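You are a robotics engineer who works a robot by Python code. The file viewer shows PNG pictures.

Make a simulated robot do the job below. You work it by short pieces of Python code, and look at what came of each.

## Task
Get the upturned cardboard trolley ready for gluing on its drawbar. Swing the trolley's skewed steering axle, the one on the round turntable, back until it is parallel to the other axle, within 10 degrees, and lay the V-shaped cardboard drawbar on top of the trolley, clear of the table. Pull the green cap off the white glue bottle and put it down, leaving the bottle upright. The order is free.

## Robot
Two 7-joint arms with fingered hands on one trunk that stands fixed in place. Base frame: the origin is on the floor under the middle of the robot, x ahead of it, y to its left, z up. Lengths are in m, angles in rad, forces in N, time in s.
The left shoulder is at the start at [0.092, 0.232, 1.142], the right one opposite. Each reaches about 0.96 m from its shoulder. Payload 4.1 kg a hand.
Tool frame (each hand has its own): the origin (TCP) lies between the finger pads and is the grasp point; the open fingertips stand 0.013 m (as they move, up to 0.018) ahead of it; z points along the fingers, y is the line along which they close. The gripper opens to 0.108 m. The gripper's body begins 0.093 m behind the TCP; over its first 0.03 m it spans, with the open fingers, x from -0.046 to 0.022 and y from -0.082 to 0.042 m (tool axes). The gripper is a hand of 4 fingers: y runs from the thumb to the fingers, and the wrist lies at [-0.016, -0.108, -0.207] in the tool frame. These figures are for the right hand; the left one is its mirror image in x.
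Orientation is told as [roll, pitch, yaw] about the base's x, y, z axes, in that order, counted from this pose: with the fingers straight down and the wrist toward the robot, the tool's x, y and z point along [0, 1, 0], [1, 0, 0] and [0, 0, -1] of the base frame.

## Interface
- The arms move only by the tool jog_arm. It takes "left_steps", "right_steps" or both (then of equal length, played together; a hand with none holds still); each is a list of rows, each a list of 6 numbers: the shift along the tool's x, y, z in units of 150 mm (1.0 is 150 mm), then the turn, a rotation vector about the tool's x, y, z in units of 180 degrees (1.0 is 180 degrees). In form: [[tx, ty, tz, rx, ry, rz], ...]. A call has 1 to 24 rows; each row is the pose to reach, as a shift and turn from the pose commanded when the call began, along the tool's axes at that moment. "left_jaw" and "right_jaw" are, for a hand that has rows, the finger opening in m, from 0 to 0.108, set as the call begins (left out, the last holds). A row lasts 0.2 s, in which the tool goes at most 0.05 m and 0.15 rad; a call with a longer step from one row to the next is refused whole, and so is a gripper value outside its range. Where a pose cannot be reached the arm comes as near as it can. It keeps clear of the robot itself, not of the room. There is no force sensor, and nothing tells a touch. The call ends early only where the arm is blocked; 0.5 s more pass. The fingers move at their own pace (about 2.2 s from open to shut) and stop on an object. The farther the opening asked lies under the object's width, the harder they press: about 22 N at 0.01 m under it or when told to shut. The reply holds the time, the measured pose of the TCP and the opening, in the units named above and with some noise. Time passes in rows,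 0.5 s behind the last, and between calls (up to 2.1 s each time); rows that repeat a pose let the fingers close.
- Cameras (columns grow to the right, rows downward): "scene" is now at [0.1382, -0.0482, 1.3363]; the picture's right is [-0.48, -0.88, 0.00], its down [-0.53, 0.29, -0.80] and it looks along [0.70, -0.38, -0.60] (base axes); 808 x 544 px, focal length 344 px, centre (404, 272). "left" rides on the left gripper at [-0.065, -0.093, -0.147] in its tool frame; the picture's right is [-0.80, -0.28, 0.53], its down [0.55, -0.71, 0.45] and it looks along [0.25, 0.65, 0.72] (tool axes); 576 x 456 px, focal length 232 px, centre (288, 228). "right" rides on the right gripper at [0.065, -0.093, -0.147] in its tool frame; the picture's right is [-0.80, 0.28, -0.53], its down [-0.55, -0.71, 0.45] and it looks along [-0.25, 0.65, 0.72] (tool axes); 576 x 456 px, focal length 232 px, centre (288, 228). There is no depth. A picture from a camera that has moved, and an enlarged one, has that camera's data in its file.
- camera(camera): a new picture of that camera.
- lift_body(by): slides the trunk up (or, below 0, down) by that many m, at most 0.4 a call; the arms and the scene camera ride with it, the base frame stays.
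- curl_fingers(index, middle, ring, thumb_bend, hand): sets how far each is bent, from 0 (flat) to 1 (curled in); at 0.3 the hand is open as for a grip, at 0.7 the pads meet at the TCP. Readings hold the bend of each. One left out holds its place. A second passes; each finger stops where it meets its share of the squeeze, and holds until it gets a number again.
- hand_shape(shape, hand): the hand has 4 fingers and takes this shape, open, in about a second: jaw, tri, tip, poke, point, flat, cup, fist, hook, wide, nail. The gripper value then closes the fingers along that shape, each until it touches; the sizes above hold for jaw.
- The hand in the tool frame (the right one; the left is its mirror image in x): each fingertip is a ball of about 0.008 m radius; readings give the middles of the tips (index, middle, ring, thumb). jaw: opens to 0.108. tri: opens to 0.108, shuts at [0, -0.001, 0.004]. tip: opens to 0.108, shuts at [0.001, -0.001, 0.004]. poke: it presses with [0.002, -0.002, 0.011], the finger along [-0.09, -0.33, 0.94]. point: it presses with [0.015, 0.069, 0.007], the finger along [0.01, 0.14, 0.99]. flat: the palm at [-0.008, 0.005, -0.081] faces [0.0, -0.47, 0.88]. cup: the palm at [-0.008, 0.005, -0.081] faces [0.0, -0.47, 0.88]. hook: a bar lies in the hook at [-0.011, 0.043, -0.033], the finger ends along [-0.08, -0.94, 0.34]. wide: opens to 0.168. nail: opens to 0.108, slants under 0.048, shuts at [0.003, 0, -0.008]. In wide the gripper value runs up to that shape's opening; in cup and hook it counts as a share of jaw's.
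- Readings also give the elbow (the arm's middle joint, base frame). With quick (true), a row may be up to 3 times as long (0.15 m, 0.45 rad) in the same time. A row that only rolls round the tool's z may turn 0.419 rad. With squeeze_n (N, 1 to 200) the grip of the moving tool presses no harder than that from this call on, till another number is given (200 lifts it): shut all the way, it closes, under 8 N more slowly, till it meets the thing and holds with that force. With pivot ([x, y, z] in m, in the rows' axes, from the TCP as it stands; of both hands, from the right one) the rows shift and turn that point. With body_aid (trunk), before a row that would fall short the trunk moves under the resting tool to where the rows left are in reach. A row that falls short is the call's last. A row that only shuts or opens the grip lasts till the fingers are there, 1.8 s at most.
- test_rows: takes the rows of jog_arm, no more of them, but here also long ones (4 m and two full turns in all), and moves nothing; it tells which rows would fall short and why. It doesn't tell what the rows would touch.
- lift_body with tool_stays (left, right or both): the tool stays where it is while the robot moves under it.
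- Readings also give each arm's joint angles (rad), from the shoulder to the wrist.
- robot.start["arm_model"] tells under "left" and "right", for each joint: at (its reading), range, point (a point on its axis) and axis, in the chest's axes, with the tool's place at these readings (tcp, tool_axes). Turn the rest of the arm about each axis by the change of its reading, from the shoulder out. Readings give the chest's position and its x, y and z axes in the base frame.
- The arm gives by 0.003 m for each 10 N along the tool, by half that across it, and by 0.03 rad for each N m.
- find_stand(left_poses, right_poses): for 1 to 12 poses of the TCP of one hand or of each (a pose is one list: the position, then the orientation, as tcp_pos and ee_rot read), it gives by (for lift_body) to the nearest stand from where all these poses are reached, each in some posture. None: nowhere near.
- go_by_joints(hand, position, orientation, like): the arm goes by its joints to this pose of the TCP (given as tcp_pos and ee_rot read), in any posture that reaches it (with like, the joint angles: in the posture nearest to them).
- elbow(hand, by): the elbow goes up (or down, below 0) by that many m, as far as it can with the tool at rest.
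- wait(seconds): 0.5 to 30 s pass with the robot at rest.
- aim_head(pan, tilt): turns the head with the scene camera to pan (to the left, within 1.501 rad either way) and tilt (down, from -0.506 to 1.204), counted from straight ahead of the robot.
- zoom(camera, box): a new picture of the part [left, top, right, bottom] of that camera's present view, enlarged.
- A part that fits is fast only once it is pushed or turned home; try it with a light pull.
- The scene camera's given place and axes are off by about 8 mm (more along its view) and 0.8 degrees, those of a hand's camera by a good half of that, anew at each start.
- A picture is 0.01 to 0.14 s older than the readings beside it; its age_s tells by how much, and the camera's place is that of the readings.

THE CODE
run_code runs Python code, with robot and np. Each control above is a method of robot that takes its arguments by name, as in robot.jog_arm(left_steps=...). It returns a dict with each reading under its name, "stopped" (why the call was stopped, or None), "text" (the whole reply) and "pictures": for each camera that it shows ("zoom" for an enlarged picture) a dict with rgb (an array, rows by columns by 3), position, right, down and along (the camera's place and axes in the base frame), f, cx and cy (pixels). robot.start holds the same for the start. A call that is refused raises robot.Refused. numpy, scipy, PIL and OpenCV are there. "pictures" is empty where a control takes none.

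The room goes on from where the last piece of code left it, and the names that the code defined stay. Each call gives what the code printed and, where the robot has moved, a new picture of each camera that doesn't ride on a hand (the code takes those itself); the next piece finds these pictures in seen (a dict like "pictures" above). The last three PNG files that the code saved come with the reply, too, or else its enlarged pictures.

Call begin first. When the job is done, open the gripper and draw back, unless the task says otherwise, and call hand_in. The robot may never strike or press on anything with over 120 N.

Request:
begin()

```text
The code runs in /workdir/runs/start0.
time_s: 0.0
left_tcp_pos: [0.6154, 0.0011, 1.0601]
left_ee_rot: [0.003, 0.001, 0.0]
left_grip_width: 0.108
left_shape: jaw
left_bend: [0.3, 0.3, 0.3, 0.3]
left_fingertips: [[-0.0098, 0.0614, 0.0038], [0.0101, 0.0622, 0.0042], [0.0285, 0.0621, 0.0], [0.0076, -0.0615, 0.0022]]
left_joint angles: [1.719, 0.747, -1.162, 1.674, -1.916, 1.552, -1.862]
left_elbow: [0.4435, 0.3439, 1.2481]
right_tcp_pos: [0.4907, -0.4794, 1.1035]
right_ee_rot: [0.0, 0.003, 0.0]
right_grip_width: 0.1078
right_shape: jaw
right_bend: [0.3, 0.3, 0.3, 0.3]
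right_fingertips: [[0.0091, 0.0612, 0.004], [-0.01, 0.0625, 0.0042], [-0.0278, 0.0626, -0.0002], [-0.0066, -0.0607, 0.0022]]
right_joint angles: [0.003, 1.635, 0.513, 2.199, 1.532, -1.435, 0.667]
right_elbow: [0.0991, -0.6175, 1.1596]
trunk travel left (down, up): [-0.625, 0.315]
chest position: [0.004, -0.0016, 1.1181]
chest axes: [[1.0, -0.0002, -0.0035], [0.0002, 1.0, 0.0018], [0.0035, -0.0018, 1.0]]
head pan, tilt: [-0.503, 0.646]
at 0 s; pictures: scene
```

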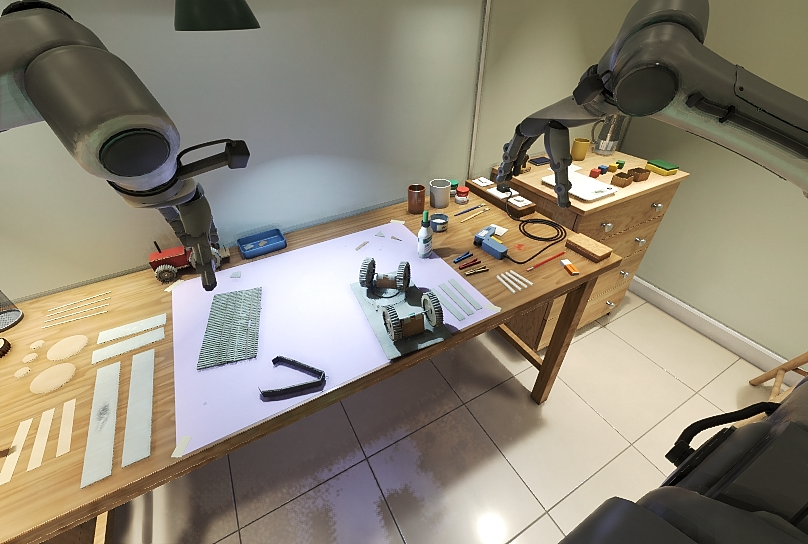

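```python
import numpy as np, json
from PIL import Image
print(robot.start.keys())
print(robot.start['arm_model'])
p=robot.start['pictures']['scene']
print({k:v for k,v in p.items() if k!='rgb'})
z=robot.zoom(camera='scene',box=[330,190,510,370])
Image.fromarray(z['pictures']['zoom']['rgb']).save('a.png')
print({k:v for k,v in z['pictures']['zoom'].items() if k!='rgb'})
z=robot.zoom(camera='scene',box=[230,320,360,420])
Image.fromarray(z['pictures']['zoom']['rgb']).save('b.png')
r=robot.camera(camera='right'); l=robot.camera(camera='left')
Image.fromarray(np.hstack([l['pictures']['left']['rgb'],r['pictures']['right']['rgb']])).save('c.png')
print(r['text'])
```

```text
dict_keys(['stopped', 'text', 'time_s', 'left_tcp_pos', 'left_ee_rot', 'left_grip_width', 'left_shape', 'left_bend', 'left_fingertips', 'left_joint angles', 'left_elbow', 'right_tcp_pos', 'right_ee_rot', 'right_grip_width', 'right_shape', 'right_bend', 'right_fingertips', 'right_joint angles', 'right_elbow', 'trunk travel left (down, up)', 'chest position', 'chest axes', 'head pan, tilt', 'pictures', 'arm_model'])
{'left': {'at': [1.71897, 0.74613, -1.16239, 1.67342, -1.91672, 1.5523, -1.86209], 'range': [[-1.15192, 2.96706], [-0.40143, 2.56563], [-2.56563, 2.56563], [0.03491, 2.51327], [-2.86234, 2.86234], [-2.00713, 2.00713], [-3.00197, 3.00197]], 'point': [[0.0661, 0.1676, 0.0002], [0.0875, 0.2339, 0.024], [0.1899, 0.2768, 0.0536], [0.4393, 0.3477, 0.1285], [0.4936, 0.2553, 0.1543], [0.4977, 0.0216, 0.1528], [0.5311, 0.0215, 0.109]], 'axis': [[0.001, -0.9559, -0.2938], [-0.1509, -0.2906, 0.9449], [-0.8913, -0.3734, -0.2572], [0.3083, -0.0831, -0.9477], [-0.2394, 0.9574, -0.1618], [0.7616, 0.2885, 0.5803], [-0.6065, 0.0021, 0.7951]], 'slides': [False, False, False, False, False, False, False], 'tcp': [0.6071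, 0.0048, -0.0535], 'tool_axes': [[0.0002, 1.0, -0.0025], [1.0, -0.0002, 0.0059], [0.0059, -0.0025, -1.0]]}, 'right': {'at': [0.00297, 1.6345, 0.5133, 2.19946, 1.53275, -1.43396, 0.66619], 'range': [[-1.15192, 2.96706], [-0.40143, 2.56563], [-2.56563, 2.56563], [0.03491, 2.51327], [-2.86234, 2.86234], [-2.00713, 2.00713], [-3.00197, 3.00197]], 'point': [[0.0661, -0.1637, 0.0008], [0.0662, -0.2373, 0.001], [0.0662, -0.3519, 0.0085], [0.0937, -0.6183, 0.0416], [0.184, -0.5783, 0.0908], [0.3736, -0.4918, 0.1966], [0.4069, -0.4919, 0.1529]], 'axis': [[-0.001, -0.9548, 0.2972], [-1.0, -0.0009, -0.0063], [0.0005, -0.9979, 0.0655], [-0.4965, 0.0566, 0.8662], [0.7018, 0.6134, 0.3622], [0.4916, -0.785, 0.3769], [0.6065, -0.002, -0.7951]], 'slides': [False, False, False, False, False, False, False], 'tcp': [0.483, -0.4761, -0.0097], 'tool_axes': [[-0.0003, 1.0, -0.0027], [1.0, 0.0003, 0.0058], [0.0058, -0.0027, -1.0]]}}
{'position': array([ 0.1382, -0.0482,  1.3363]), 'right': array([-4.813e-01, -8.766e-01,  1.000e-04]), 'down': array([-0.5301,  0.2909, -0.7965]), 'along': array([ 0.6981, -0.3834, -0.6047]), 'f': 344.3, 'cx': 404.0, 'cy': 272.0, 'age_s': 0.089}
{'position': array([ 0.1382, -0.0482,  1.3363]), 'right': array([-4.813e-01, -8.766e-01,  1.000e-04]), 'down': array([-0.5301,  0.2909, -0.7965]), 'along': array([ 0.6981, -0.3834, -0.6047]), 'f': 1040.7, 'cx': 355.6, 'cy': 247.8, 'age_s': 0.089}
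taken
at 0 s; pictures: a.png, b.png, c.png
```

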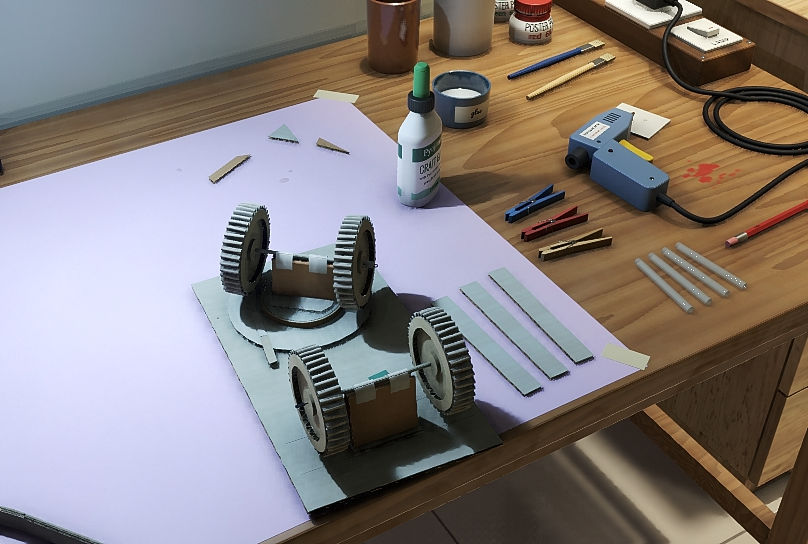

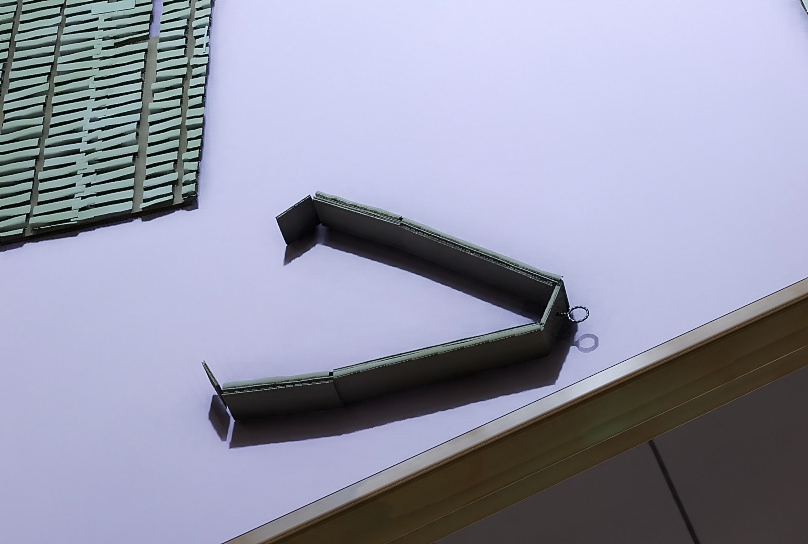

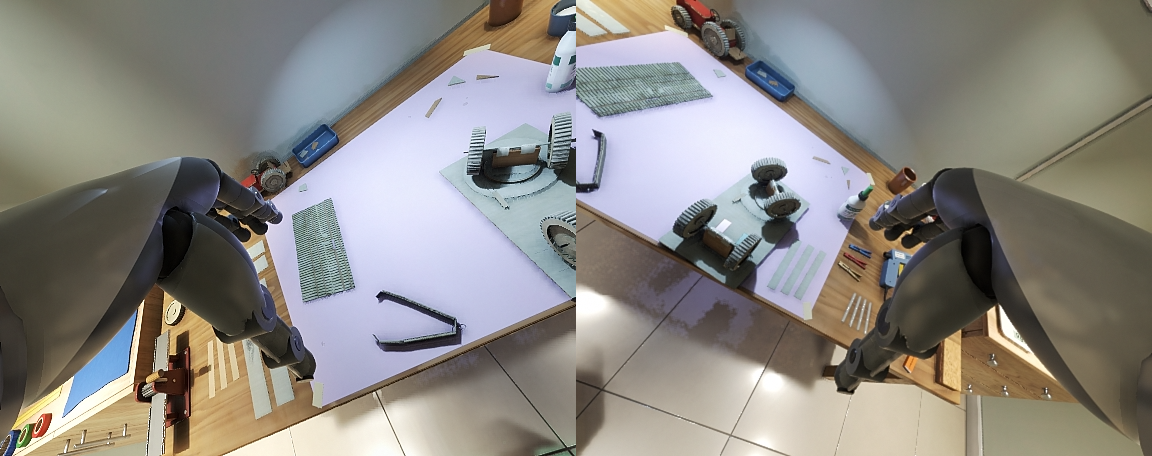

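```python
import cv2, pickle
from scipy.spatial.transform import Rotation as Rot
np.set_printoptions(precision=4,suppress=True,linewidth=150)
P={}
def grab(name,cam,box=None,save=True):
    if box is None: p=robot.camera(camera=cam)['pictures'][cam]
    else: p=robot.zoom(camera=cam,box=box)['pictures']['zoom']
    P[name]=p
    if save: Image.fromarray(p['rgb']).save(name+'.png')
    return p
def ray(p,u,v):
    if isinstance(p,str): p=P[p]
    d=np.array(p['along'])+np.array(p['right'])*(u-p['cx'])/p['f']+np.array(p['down'])*(v-p['cy'])/p['f']
    return np.array(p['position']),d/np.linalg.norm(d)
def onz(p,u,v,z):
    o,d=ray(p,u,v); return o+d*(z-o[2])/d[2]
def proj(p,X):
    if isinstance(p,str): p=P[p]
    d=np.array(X)-p['position']; w=d@p['along']
    return np.stack([p['cx']+p['f']*(d@p['right'])/w,p['cy']+p['f']*(d@p['down'])/w],-1)
def tri(*obs):
    A=np.zeros((3,3));b=np.zeros(3);rs=[ray(*o) for o in obs]
    for o,d in rs:
        M=np.eye(3)-np.outer(d,d);A+=M;b+=M@o
    X=np.linalg.solve(A,b)
    return X,np.array([np.linalg.norm(np.cross(X-o,d)) for o,d in rs])
R0=np.array([[0,1,0],[1,0,0],[0,0,-1.]]).T
def rotm(rpy): return Rot.from_euler('xyz',rpy).as_matrix()@R0
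def rpy(R): return Rot.from_matrix(R@R0.T).as_euler('xyz')
grab('s0','scene',[330,190,510,370],save=False)
grab('s1','scene',[335,240,465,370])
grab('r1','right',[70,140,250,300])
grab('l1','left',[416,90,576,310])
for k in P: print(k,P[k]['rgb'].shape,P[k]['position'])
```

```text
s0 (544, 808, 3) [ 0.1382 -0.0482  1.3363]
s1 (544, 808, 3) [ 0.1382 -0.0482  1.3363]
r1 (456, 576, 3) [ 0.3973 -0.4152  1.2483]
l1 (456, 576, 3) [ 0.5205 -0.063   1.2082]
at 0 s; pictures: s1.png, r1.png, l1.png
```

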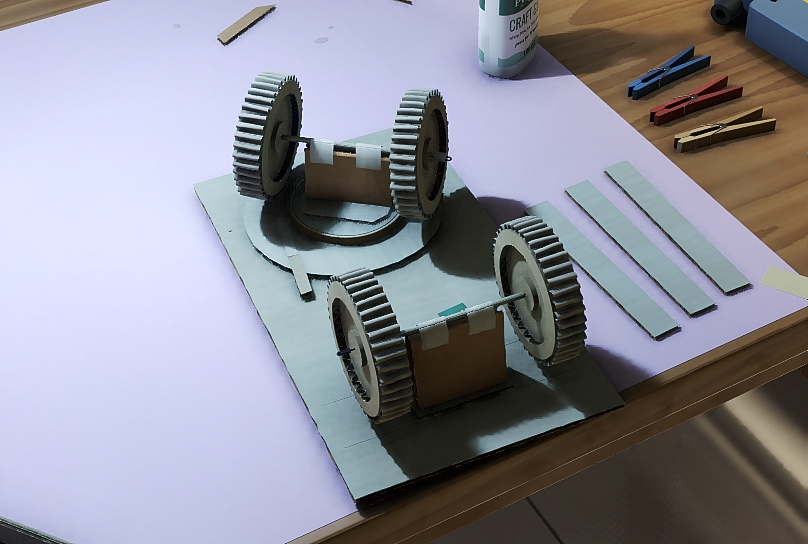

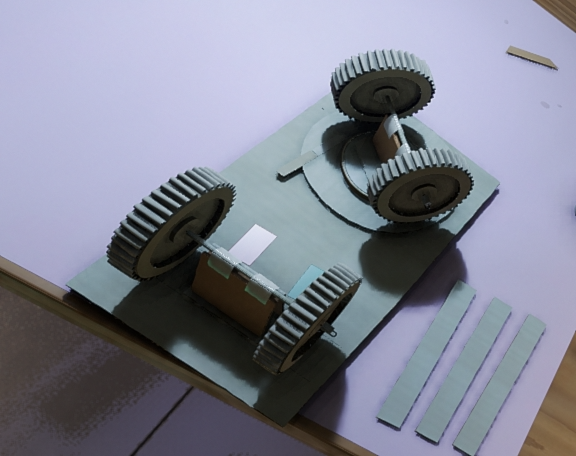

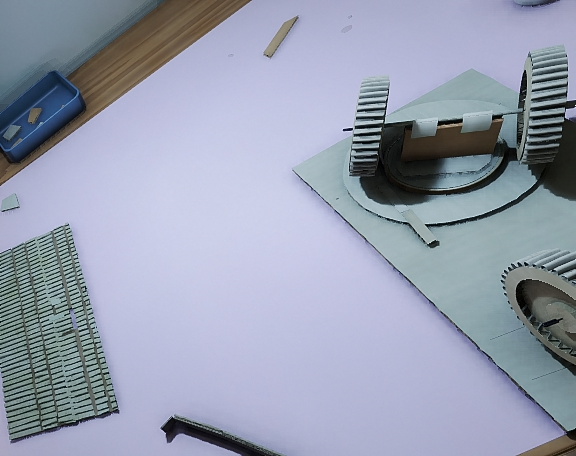

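```python
print('FL',tri(('s1',194,184),('l1',293,169)))
print('NL',tri(('s1',355,502),('r1',67,285),('l1',568,433)))
print('NR',tri(('s1',624,403),('r1',284,424)))
print('FR',tri(('r1',499,182),('l1',472,68)))
print('tab',tri(('s1',308,297),('r1',280,177),('l1',434,245)))
print('strip',tri(('s1',655,338),('r1',378,419)))
print('strip',tri(('s1',751,285),('r1',480,455)))
print('hubRear R',tri(('s1',528,295),('r1',296,301)))
print('axle end front R',tri(('s1',448,158),('r1',428,207)))
print('axle front L hub',tri(('s1',283,137),('r1',388,97)))
print('axle rear L end',tri(('s1',340,353),('l1',545,324)))
grab('s2','scene',[400,195,460,265])
grab('r2','right',[240,165,320,245])
grab('l2','left',[350,270,490,370])
```

```text
FL (array([ 0.8135, -0.2544,  0.7684]), array([0.0049, 0.0049]))
NL (array([ 0.5472, -0.2366,  0.7588]), array([0.0075, 0.0056, 0.0066]))
NR (array([ 0.5305, -0.3894,  0.7721]), array([0.0056, 0.0056]))
FR (array([ 0.8141, -0.4186,  0.745 ]), array([0.0013, 0.0013]))
tab (array([ 0.6893, -0.2783,  0.759 ]), array([0.0076, 0.0053, 0.0055]))
strip (array([ 0.5646, -0.4368,  0.7653]), array([0.0073, 0.0073]))
strip (array([ 0.5772, -0.514 ,  0.7609]), array([0.0064, 0.0064]))
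hubRear R (array([ 0.5802, -0.356 ,  0.8242]), array([0.0027, 0.0027]))
axle end front R (array([ 0.7032, -0.3822,  0.8148]), array([0.0067, 0.0067]))
axle front L hub (array([ 0.7731, -0.307 ,  0.8116]), array([0.0054, 0.0054]))
axle rear L end (array([ 0.5934, -0.2491,  0.8211]), array([0.0046, 0.0046]))
at 0 s; pictures: s2.png, r2.png, l2.png
```

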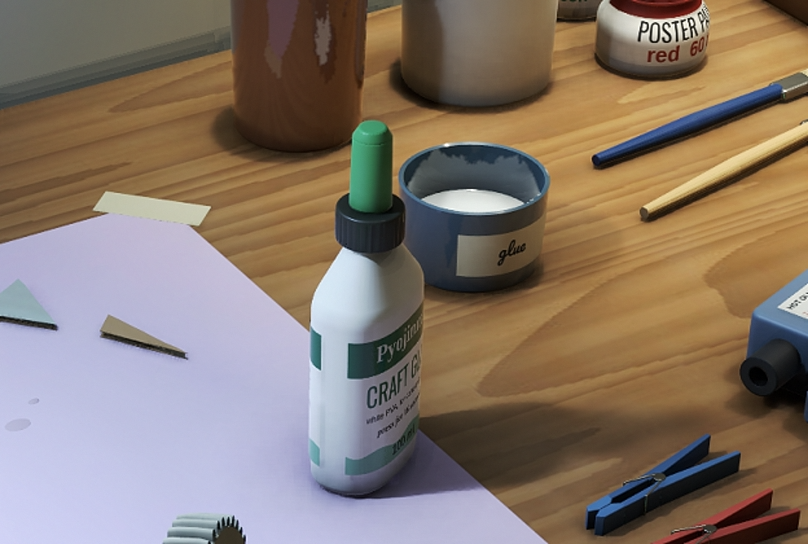

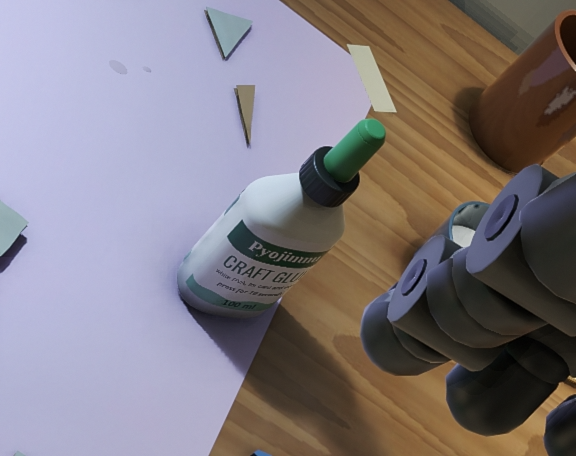

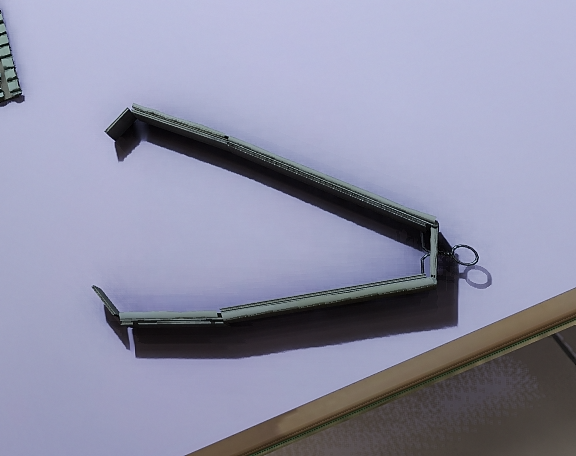

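```python
print('cap top',tri(('s2',371,126),('r2',373,130)))
print('cap base',tri(('s2',370,202),('r2',339,167)))
print('tri tip',tri(('s2',187,357),('r2',249,146)))
grab('s3','scene',[230,320,360,420],save=False)
print('db ring',tri(('s3',578,313),('l2',465,254)))
print('db a',tri(('s3',317,193),('l2',133,105)))
print('db b',tri(('s3',204,362),('l2',94,287)))
print('db c',tri(('s3',562,277),('l2',437,221)))
print('db d',tri(('s3',333,373),('l2',220,315)))
r=robot.aim_head(pan=0.0,tilt=0.3)
print(r['text'])
grab('s4','scene')
r=robot.aim_head(pan=-0.35,tilt=0.75)
grab('s5','scene')
```

```text
cap top (array([ 0.855 , -0.5154,  0.8909]), array([0.0078, 0.0078]))
cap base (array([ 0.855 , -0.5161,  0.8611]), array([0.0071, 0.0071]))
tri tip (array([ 0.953 , -0.4934,  0.7488]), array([0.0066, 0.0066]))
db ring (array([ 0.5647, -0.108 ,  0.7733]), array([0.0053, 0.0053]))
db a (array([ 0.6594, -0.039 ,  0.7788]), array([0.0055, 0.0055]))
db b (array([0.6035, 0.0115, 0.7807]), array([0.0058, 0.0058]))
db c (array([ 0.5759, -0.1068,  0.7813]), array([0.0055, 0.0055]))
db d (array([ 0.5772, -0.026 ,  0.7809]), array([0.0059, 0.0059]))
time_s: 1.3
left_tcp_pos: [0.6158, 0.0014, 1.0602]
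left_ee_rot: [0.003, 0.001, 0.0]
left_grip_width: 0.108
left_shape: jaw
left_bend: [0.3, 0.3, 0.3, 0.3]
left_fingertips: [[-0.0098, 0.0614, 0.0038], [0.0101, 0.0622, 0.0042], [0.0285, 0.0621, 0.0], [0.0076, -0.0615, 0.0022]]
left_joint angles: [1.719, 0.745, -1.162, 1.672, -1.916, 1.553, -1.864]
left_elbow: [0.4435, 0.3439, 1.2481]
right_tcp_pos: [0.4904, -0.4796, 1.1032]
right_ee_rot: [0.002, 0.003, 0.0]
right_grip_width: 0.1078
right_shape: jaw
right_bend: [0.3, 0.3, 0.3, 0.3]
right_fingertips: [[0.0091, 0.0612, 0.004], [-0.01, 0.0625, 0.0042], [-0.0278, 0.0626, -0.0002], [-0.0066, -0.0607, 0.0022]]
right_joint angles: [0.002, 1.634, 0.515, 2.199, 1.534, -1.436, 0.665]
right_elbow: [0.0991, -0.6175, 1.1596]
trunk travel left (down, up): [-0.625, 0.315]
chest position: [0.004, -0.0015, 1.1181]
chest axes: [[1.0, 0.0, -0.0035], [0.0, 1.0, 0.0017], [0.0035, -0.0017, 1.0]]
head pan, tilt: [-0.002, 0.3]
at 3 s; pictures: scene, s4.png, s5.png
```

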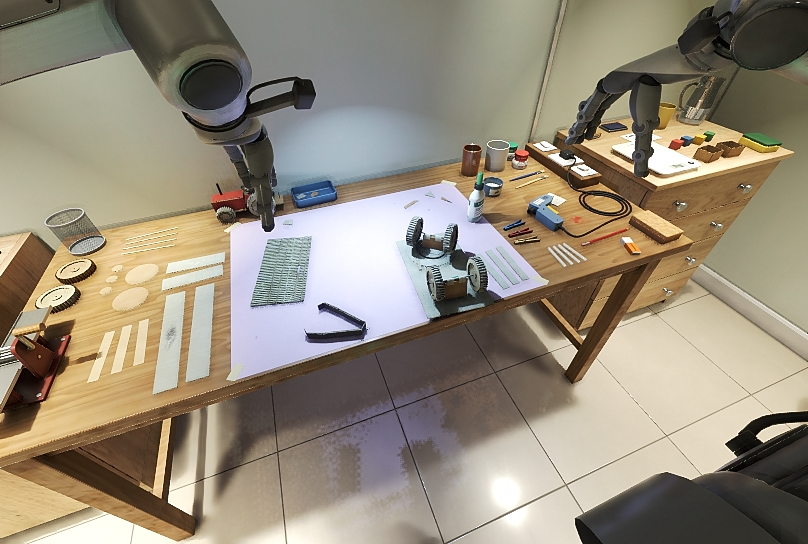

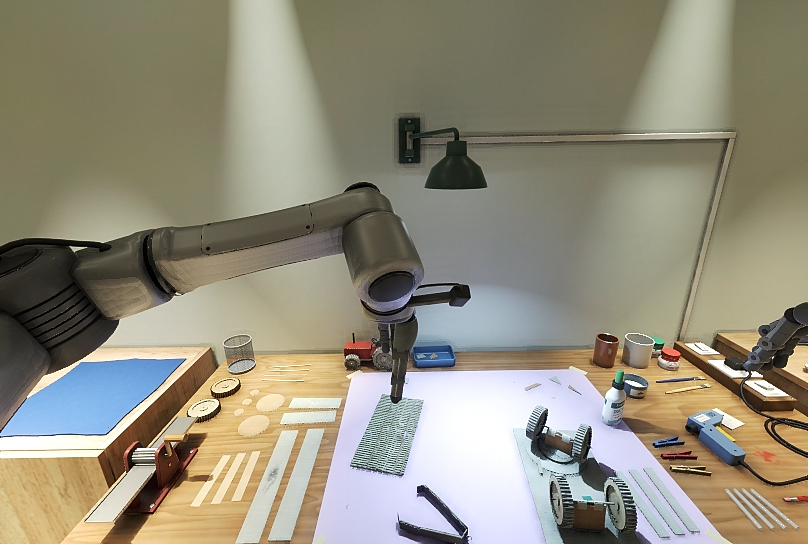

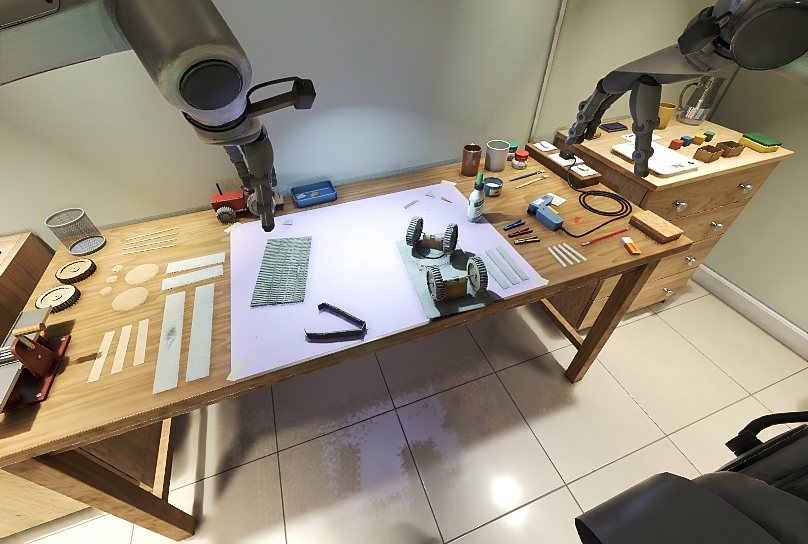

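```python
from scipy.spatial.transform import Slerp
last=r
CMD={}
def sync(r,hands=('left','right')):
    for h in hands: CMD[h]=(np.array(r[h+'_tcp_pos']),rotm(r[h+'_ee_rot']))
sync(robot.start)
def status(r=None,hands=('left','right')):
    r=r or last
    for h in hands:
        p,R=CMD[h]; Rm=rotm(r[h+'_ee_rot'])
        print(h,'pos',np.array(r[h+'_tcp_pos']),'err',np.round((np.array(r[h+'_tcp_pos'])-p)*1000,1),'rot',r[h+'_ee_rot'],'rerr',np.round(Rot.from_matrix(Rm@R.T).as_rotvec(),3),'w',r[h+'_grip_width'],'\n    q',r[h+'_joint angles'],'elb',r[h+'_elbow'])
    print('t',r['time_s'],'stopped',r['stopped'],'chest',r['chest position'])
def path(p0,R0_,p1,R1,n):
    rv=Rot.from_matrix(R1@R0_.T).as_rotvec()
    return [(p0+(p1-p0)*i/n,Rot.from_rotvec(rv*i/n).as_matrix()@R0_) for i in range(1,n+1)]
def torows(h,poses):
    p0,Rc=CMD[h]
    return [list(map(float,np.r_[Rc.T@(p-p0)/0.15,Rot.from_matrix(Rc.T@R).as_rotvec()/np.pi])) for p,R in poses]
def nsteps(h,p,R,v,w):
    p0,Rc=CMD[h]
    return max(1,int(np.ceil(max(np.linalg.norm(p-p0)/v,Rot.from_matrix(R@Rc.T).magnitude()/w)-1e-6)))
def play(poses,jaw=None,quiet=False,**kw):
    """poses: dict hand-> list of (p,R)"""
    global last
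    n=len(next(iter(poses.values())))
    for i in range(0,n,24):
        a={}
        for h in poses:
            a[h+'_steps']=torows(h,poses[h][i:i+24])
            if jaw and h in jaw and i==0: a[h+'_jaw']=jaw[h]
        last=robot.jog_arm(**a,**kw)
        for h in poses: CMD[h]=poses[h][i:i+24][-1]
        if last['stopped']:
            print('STOPPED',last['stopped']); status(); sync(last,poses.keys()); raise RuntimeError('stopped')
    if not quiet: status(hands=poses.keys())
    return last
def move(h,p=None,R=None,v=0.035,w=0.12,jaw=None,hold=0,d=None,**kw):
    p0,Rc=CMD[h]
    p=p0.copy() if p is None else np.array(p,float)
    if d is not None: p=p+np.array(d)
    R=Rc if R is None else R
    ps=path(p0,Rc,p,R,nsteps(h,p,R,v,w))+[(p,R)]*hold
    return play({h:ps},jaw=None if jaw is None else {h:jaw},**kw)
def test(h,*poses):
    r=robot.test_rows(**{h+'_steps':torows(h,[(np.array(p,float),R) for p,R in poses])})
    print(r['text']); return r
V=[]
def view(h,name,save=False):
    p=grab(name,h,save=save); p['cam']=h; V.append(name)
    p['tcp']=np.array(last[h+'_tcp_pos']); p['R']=rotm(last[h+'_ee_rot'])
    return p
def mont(names,fn,cols=2):
    ims=[P[n]['rgb'] if isinstance(n,str) else n for n in names]
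    H=max(i.shape[0] for i in ims);W=max(i.shape[1] for i in ims)
    rows=(len(ims)+cols-1)//cols
    M=np.zeros((H*rows,W*cols,3),np.uint8)
    for k,i in enumerate(ims): M[k//cols*H:k//cols*H+i.shape[0],k%cols*W:k%cols*W+i.shape[1]]=i
    Image.fromarray(M).save(fn)
view('right','R0'); view('left','L0')
test('right',([0.62,-0.48,1.02],rotm([0,0,0])),([0.70,-0.40,1.02],rotm([0,0.3,0])),([0.72,-0.55,1.02],rotm([0,0.2,0.6])),([0.62,-0.38,1.02],rotm([0,0.1,-0.5])))
```

```text
every row is in reach
right fingertips at the last pose, as now bent (base frame): [[0.676, -0.401, 1.011], [0.668, -0.418, 1.011], [0.659, -0.434, 1.015], [0.562, -0.357, 1.025]]
at 3 s; pictures: scene
```

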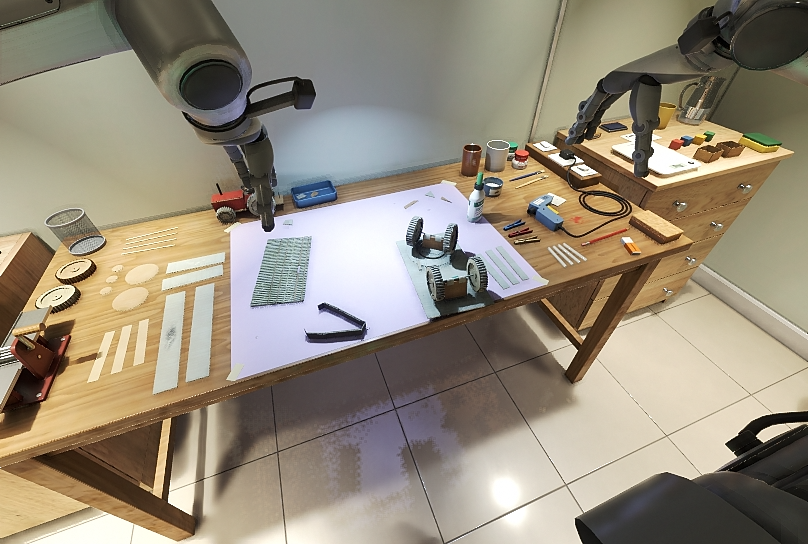

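```python
import time
def hires(cam,name,k=2):
    W,H=(808,544) if cam=='scene' else (576,456)
    M=np.zeros((H*k,W*k,3),np.uint8); p0=None
    for i in range(k):
        for j in range(k):
            p=robot.zoom(camera=cam,box=[W*j//k,H*i//k,W*(j+1)//k,H*(i+1)//k])['pictures']['zoom']
            M[H*i:H*(i+1),W*j:W*(j+1)]=p['rgb']
            if p0 is None: p0=dict(p)
    p0['rgb']=M; p0['cam']=cam; P[name]=p0
    if cam!='scene': p0['tcp']=np.array(last[cam+'_tcp_pos']); p0['R']=rotm(last[cam+'_ee_rot'])
    V.append(name)
    return p0
V.clear()
t=time.time()
p=hires('right','R0'); print({k:v for k,v in p.items() if k!='rgb'},time.time()-t)
hires('left','L0'); hires('scene','S0',k=2)
move('right',[0.62,-0.48,1.02],rotm([0,0,0]),hold=2); hires('right','R1')
move('right',[0.70,-0.42,1.02],rotm([0,0.3,0]),hold=2); hires('right','R2')
move('right',[0.72,-0.55,1.02],rotm([0,0.2,0.6]),hold=2); hires('right','R3')
for n in ['R1','R2','R3']: Image.fromarray(P[n]['rgb']).save(n+'.png')
print(time.time()-t)
```

```text
{'position': array([ 0.3972, -0.4155,  1.2482]), 'right': array([ 0.2836, -0.7989,  0.5305]), 'down': array([-0.7064, -0.5481, -0.4477]), 'along': array([ 0.6484, -0.2477, -0.7198]), 'f': 463.0, 'cx': 576.0, 'cy': 456.0, 'age_s': 0.083, 'cam': 'right', 'tcp': array([ 0.4904, -0.4795,  1.1032]), 'R': array([[ 0.   ,  1.   , -0.003],
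       [ 1.   ,  0.   ,  0.002],
       [ 0.002, -0.003, -1.   ]])} 5.388468503952026
right pos [ 0.6175 -0.4803  1.0205] err [-2.5 -0.3  0.5] rot [0.0, -0.003, -0.002] rerr [-0.    -0.003 -0.002] w 0.1078 
    q [0.63, 1.497, -0.349, 1.97, 1.281, -1.271, 0.639] elb [0.1944, -0.6055, 1.1272]
t 5.2 stopped None chest [0.0043, -0.0009, 1.117]
right pos [ 0.6978 -0.4211  1.0216] err [-2.2 -1.1  1.6] rot [0.001, 0.296, 0.002] rerr [ 0.001 -0.004  0.002] w 0.1079 
    q [1.121, 1.129, -0.637, 1.529, 1.292, -1.667, 0.534] elb [0.3477, -0.5222, 1.1175]
t 6.6 stopped None chest [0.0036, -0.0014, 1.1186]
right pos [ 0.7172 -0.5496  1.0204] err [-2.8  0.4  0.4] rot [-0.004, 0.196, 0.6] rerr [-0.001 -0.006  0.001] w 0.1079 
    q [1.182, 1.131, -0.564, 1.014, 1.482, -1.597, -0.508] elb [0.3506, -0.5159, 1.1355]
t 9.3 stopped None chest [0.0038, -0.0017, 1.1186]
35.952547788619995
at 9 s; pictures: scene, R1.png, R2.png, R3.png
```

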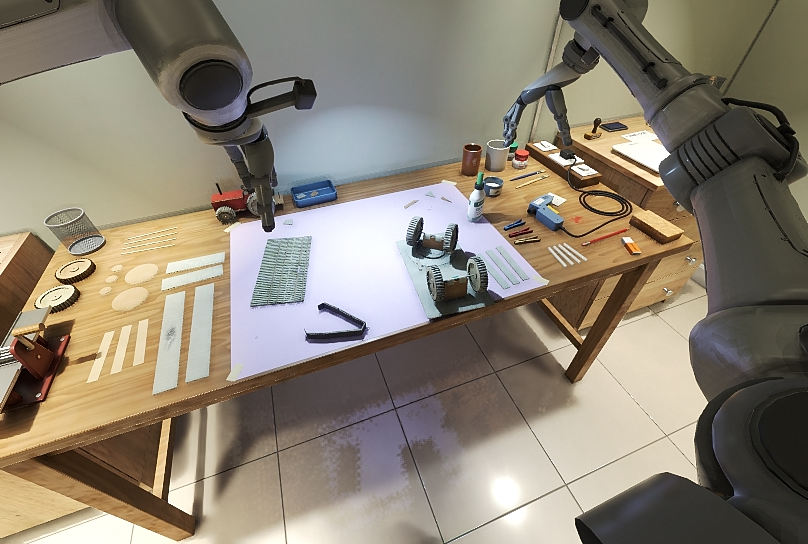

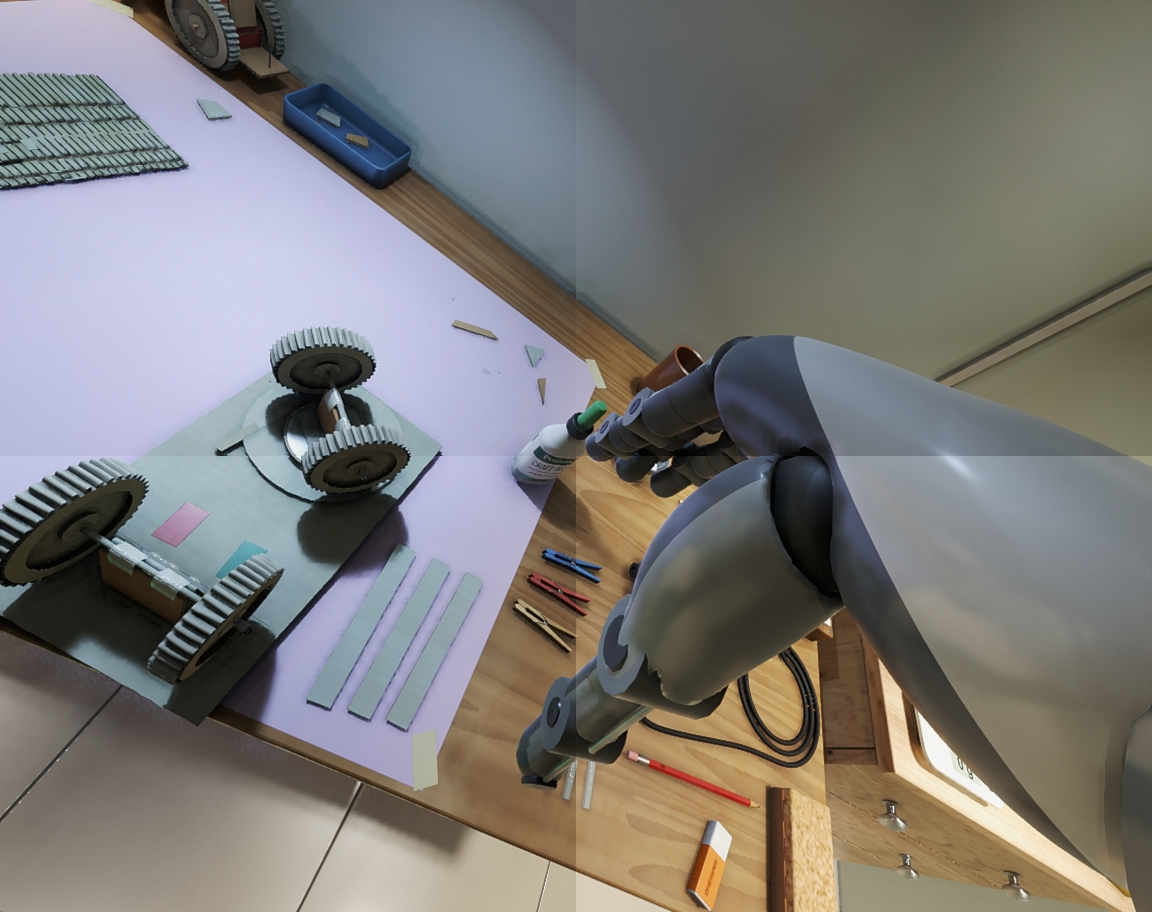

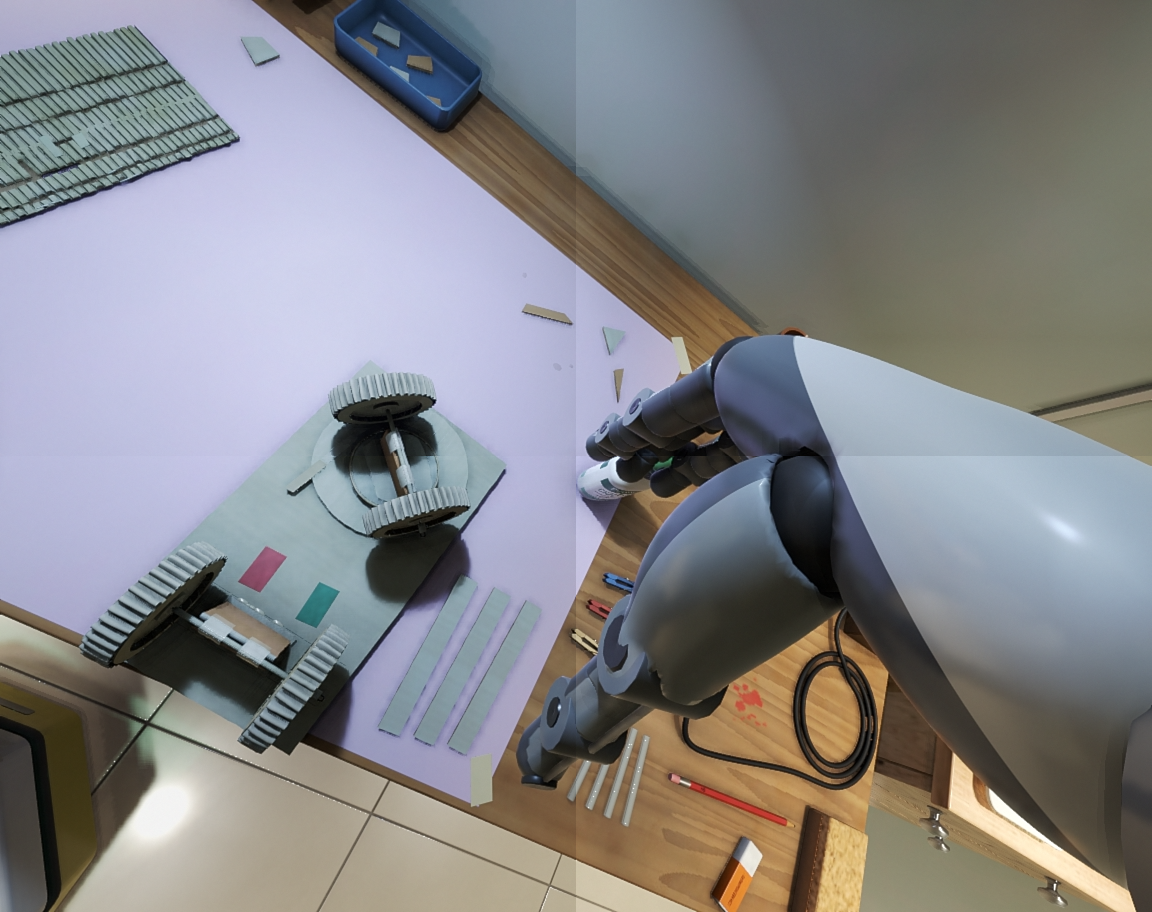

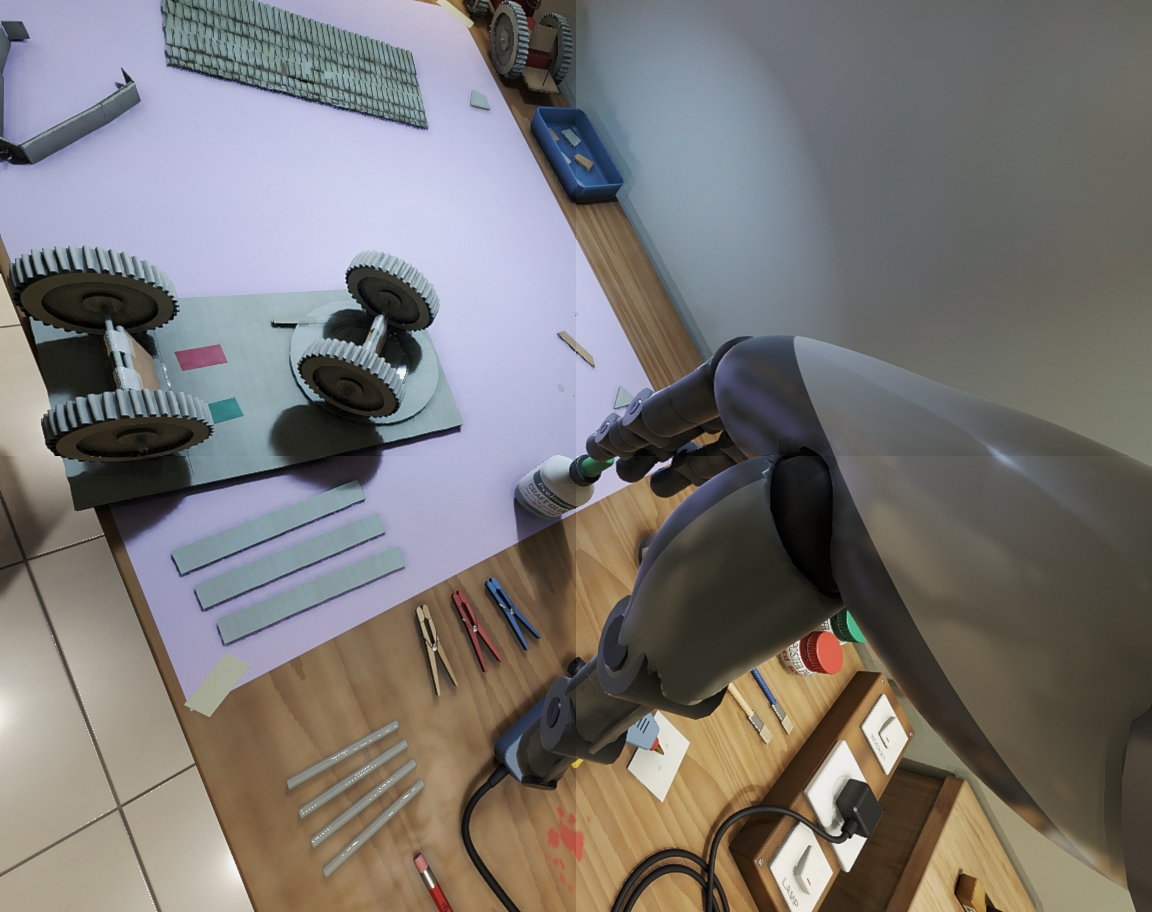

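```python
test('right',([0.80,-0.62,1.02],rotm([0,0.2,0.3])),([0.62,-0.40,1.02],rotm([0,0.1,-0.5])))
move('right',[0.80,-0.62,1.02],rotm([0,0.1,0.3]),hold=2); hires('right','R4')
move('right',[0.62,-0.40,1.02],rotm([0,0.1,-0.5]),hold=2); hires('right','R5')
move('right',[0.52,-0.55,1.05],rotm([0,0,0]),hold=2); hires('right','R6')
test('left',([0.60,0.02,0.95],rotm([0,0.0,0])),([0.66,-0.12,1.0],rotm([0,0.1,-0.6])),([0.68,0.06,0.98],rotm([0,0.2,-0.9])))
for n in ['R4','R5']: Image.fromarray(P[n]['rgb']).save(n+'.png')
```

```text
right hand would fall short: row 1 (row 1: the arm is stretched; short by 0.062 m and 0.175 rad; another posture of the arm reaches the last pose; with body_aid the robot looks for a place from which the rows are in reach)
right fingertips at the last pose, as now bent (base frame): [[0.676, -0.421, 1.011], [0.668, -0.438, 1.011], [0.659, -0.454, 1.015], [0.562, -0.377, 1.025]]
right pos [ 0.7597 -0.5869  1.0201] err [-40.3  33.1   0.1] rot [-0.003, 0.15, 0.452] rerr [-0.021  0.045  0.152] w 0.1079 
    q [1.491, 0.97, -0.904, 0.367, 1.593, -1.45, -0.749] elb [0.4084, -0.4404, 1.1947]
t 10.6 stopped None chest [0.0062, -0.0023, 1.1159]
right pos [ 0.5482 -0.3949  1.0247] err [-71.8   5.1   4.7] rot [-0.034, 0.13, -0.354] rerr [-0.018  0.041  0.15 ] w 0.1079 
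    q [1.026, 1.592, -0.777, 2.288, 1.299, -1.522, 1.319] elb [0.2071, -0.5924, 1.1911]
t 13.4 stopped None chest [0.0043, -0.0024, 1.1195]
right pos [ 0.4732 -0.5554  1.0618] err [-46.8  -5.4  11.8] rot [-0.021, 0.043, 0.153] rerr [-0.024  0.041  0.153] w 0.1079 
    q [0.942, 2.162, -0.927, 2.098, 1.92, -0.836, 0.145] elb [0.0293, -0.5744, 1.3005]
t 15.1 stopped None chest [0.004, -0.0015, 1.1187]
left hand would fall short: row 3 (row 3: joint 7 at its end (1 is at the shoulder); short by 0.063 m and 0.122 rad; another posture of the arm reaches the last pose; with body_aid the robot looks for a place from which the rows are in reach)
left fingertips at the last pose, as now bent (base frame): [[0.708, 0.009, 0.965], [0.723, 0.02, 0.965], [0.738, 0.031, 0.969], [0.646, 0.112, 0.991]]
at 15 s; pictures: scene, R4.png, R5.png
```

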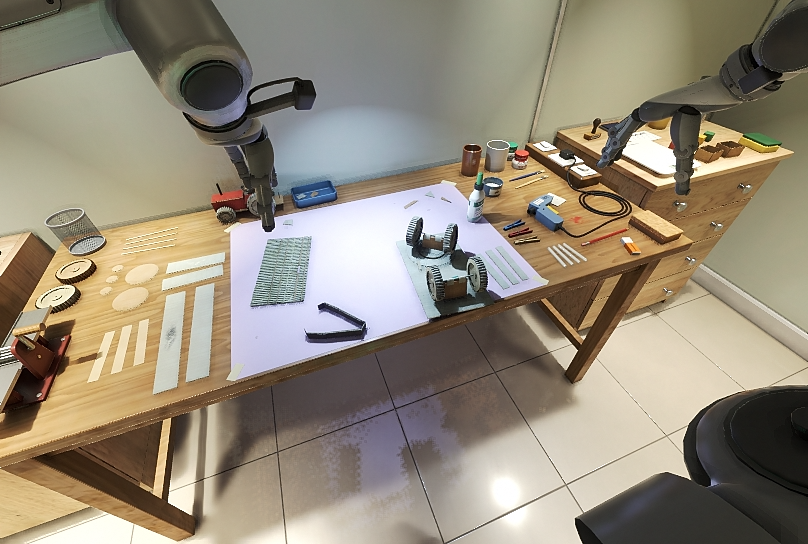

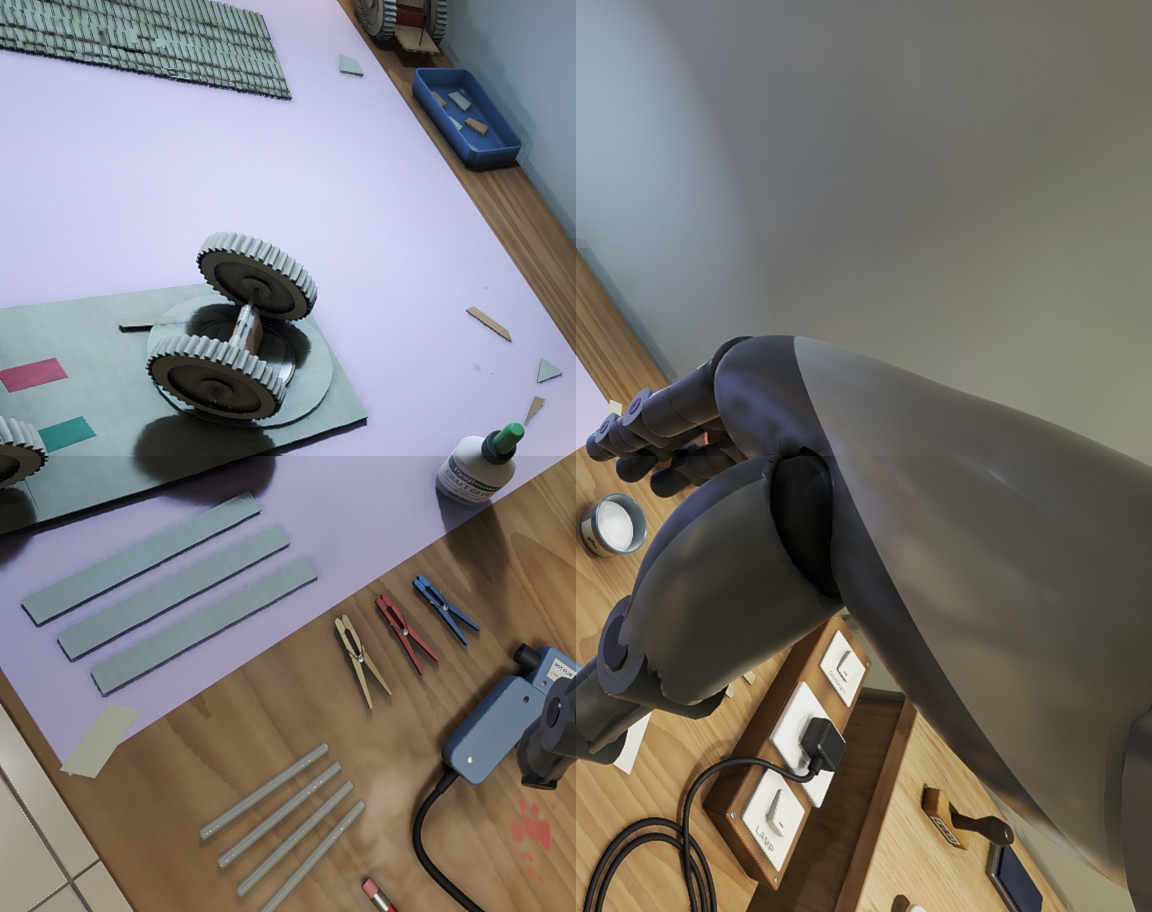

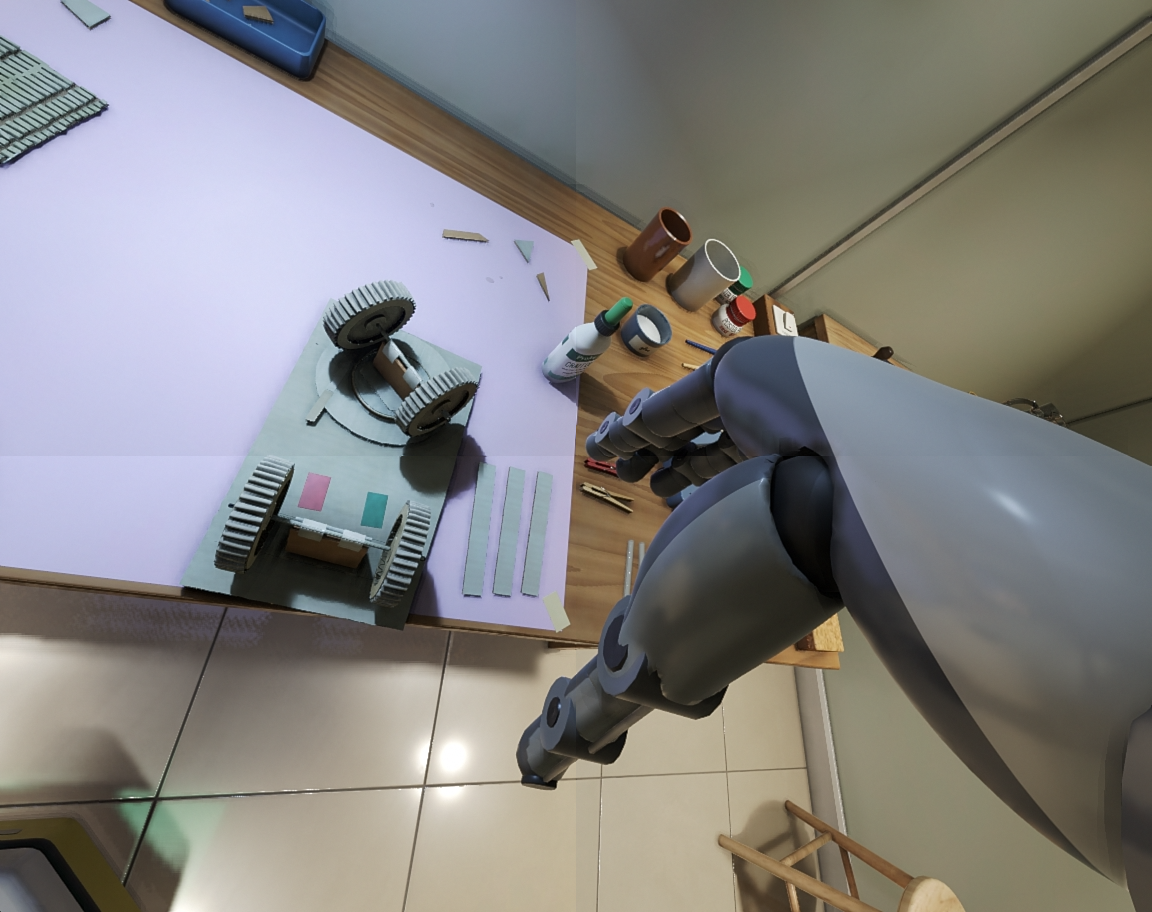

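```python
sync(last,['right'])
def play(poses,jaw=None,quiet=False,check=True,tol=0.01,**kw):
    global last
    n=len(next(iter(poses.values())))
    for i in range(0,n,24):
        a={h+'_steps':torows(h,poses[h][i:i+24]) for h in poses}
        if check:
            t=robot.test_rows(**a)['text']
            if 'fall short' in t: print(t); raise RuntimeError('would fall short')
        for h in poses:
            if jaw and h in jaw and i==0: a[h+'_jaw']=jaw[h]
        last=robot.jog_arm(**a,**kw)
        for h in poses: CMD[h]=poses[h][i:i+24][-1]
        if last['stopped']:
            print('STOPPED',last['stopped']); status(); sync(last,poses.keys()); raise RuntimeError('stopped')
        for h in poses:
            if np.linalg.norm(np.array(last[h+'_tcp_pos'])-CMD[h][0])>tol:
                print(last['text']); status(); raise RuntimeError('off pose')
    if not quiet: status(hands=poses.keys())
    return last
move('left',[0.60,0.02,0.95],rotm([0,0.0,0]),hold=2); hires('left','L1')
move('left',[0.64,-0.10,1.0],rotm([0,0.1,-0.6]),hold=2); hires('left','L2')
move('left',[0.66,-0.08,1.0],rotm([0,0.2,0.4]),hold=2); hires('left','L3')
for n in ['L1','L2','L3']: Image.fromarray(P[n]['rgb']).save(n+'.png')
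```

```text
left pos [0.5991 0.0188 0.9504] err [-0.9 -1.2  0.4] rot [0.003, 0.001, 0.0] rerr [ 0.003  0.001 -0.   ] w 0.108 
    q [1.571, 0.757, -1.255, 1.822, -2.072, 1.47, -1.724] elb [0.4511, 0.3649, 1.1908]
t 17.0 stopped None chest [0.0037, -0.0016, 1.1187]
left pos [ 0.6384 -0.0985  1.0024] err [-1.6  1.5  2.4] rot [-0.001, 0.103, -0.601] rerr [ 0.001  0.003 -0.001] w 0.108 
    q [1.628, 0.534, -1.173, 1.354, -1.77, 1.248, -2.552] elb [0.4719, 0.2773, 1.1912]
t 18.8 stopped None chest [0.0038, -0.0017, 1.1187]
left pos [ 0.6575 -0.079   1.0005] err [-2.5  1.   0.5] rot [-0.003, 0.199, 0.402] rerr [-0.002 -0.002  0.003] w 0.108 
    q [1.751, 0.421, -1.283, 1.173, -1.831, 1.62, -1.651] elb [0.4658, 0.2267, 1.2244]
t 21.3 stopped None chest [0.0037, -0.002, 1.1188]
at 21 s; pictures: scene, L1.png, L2.png, L3.png
```

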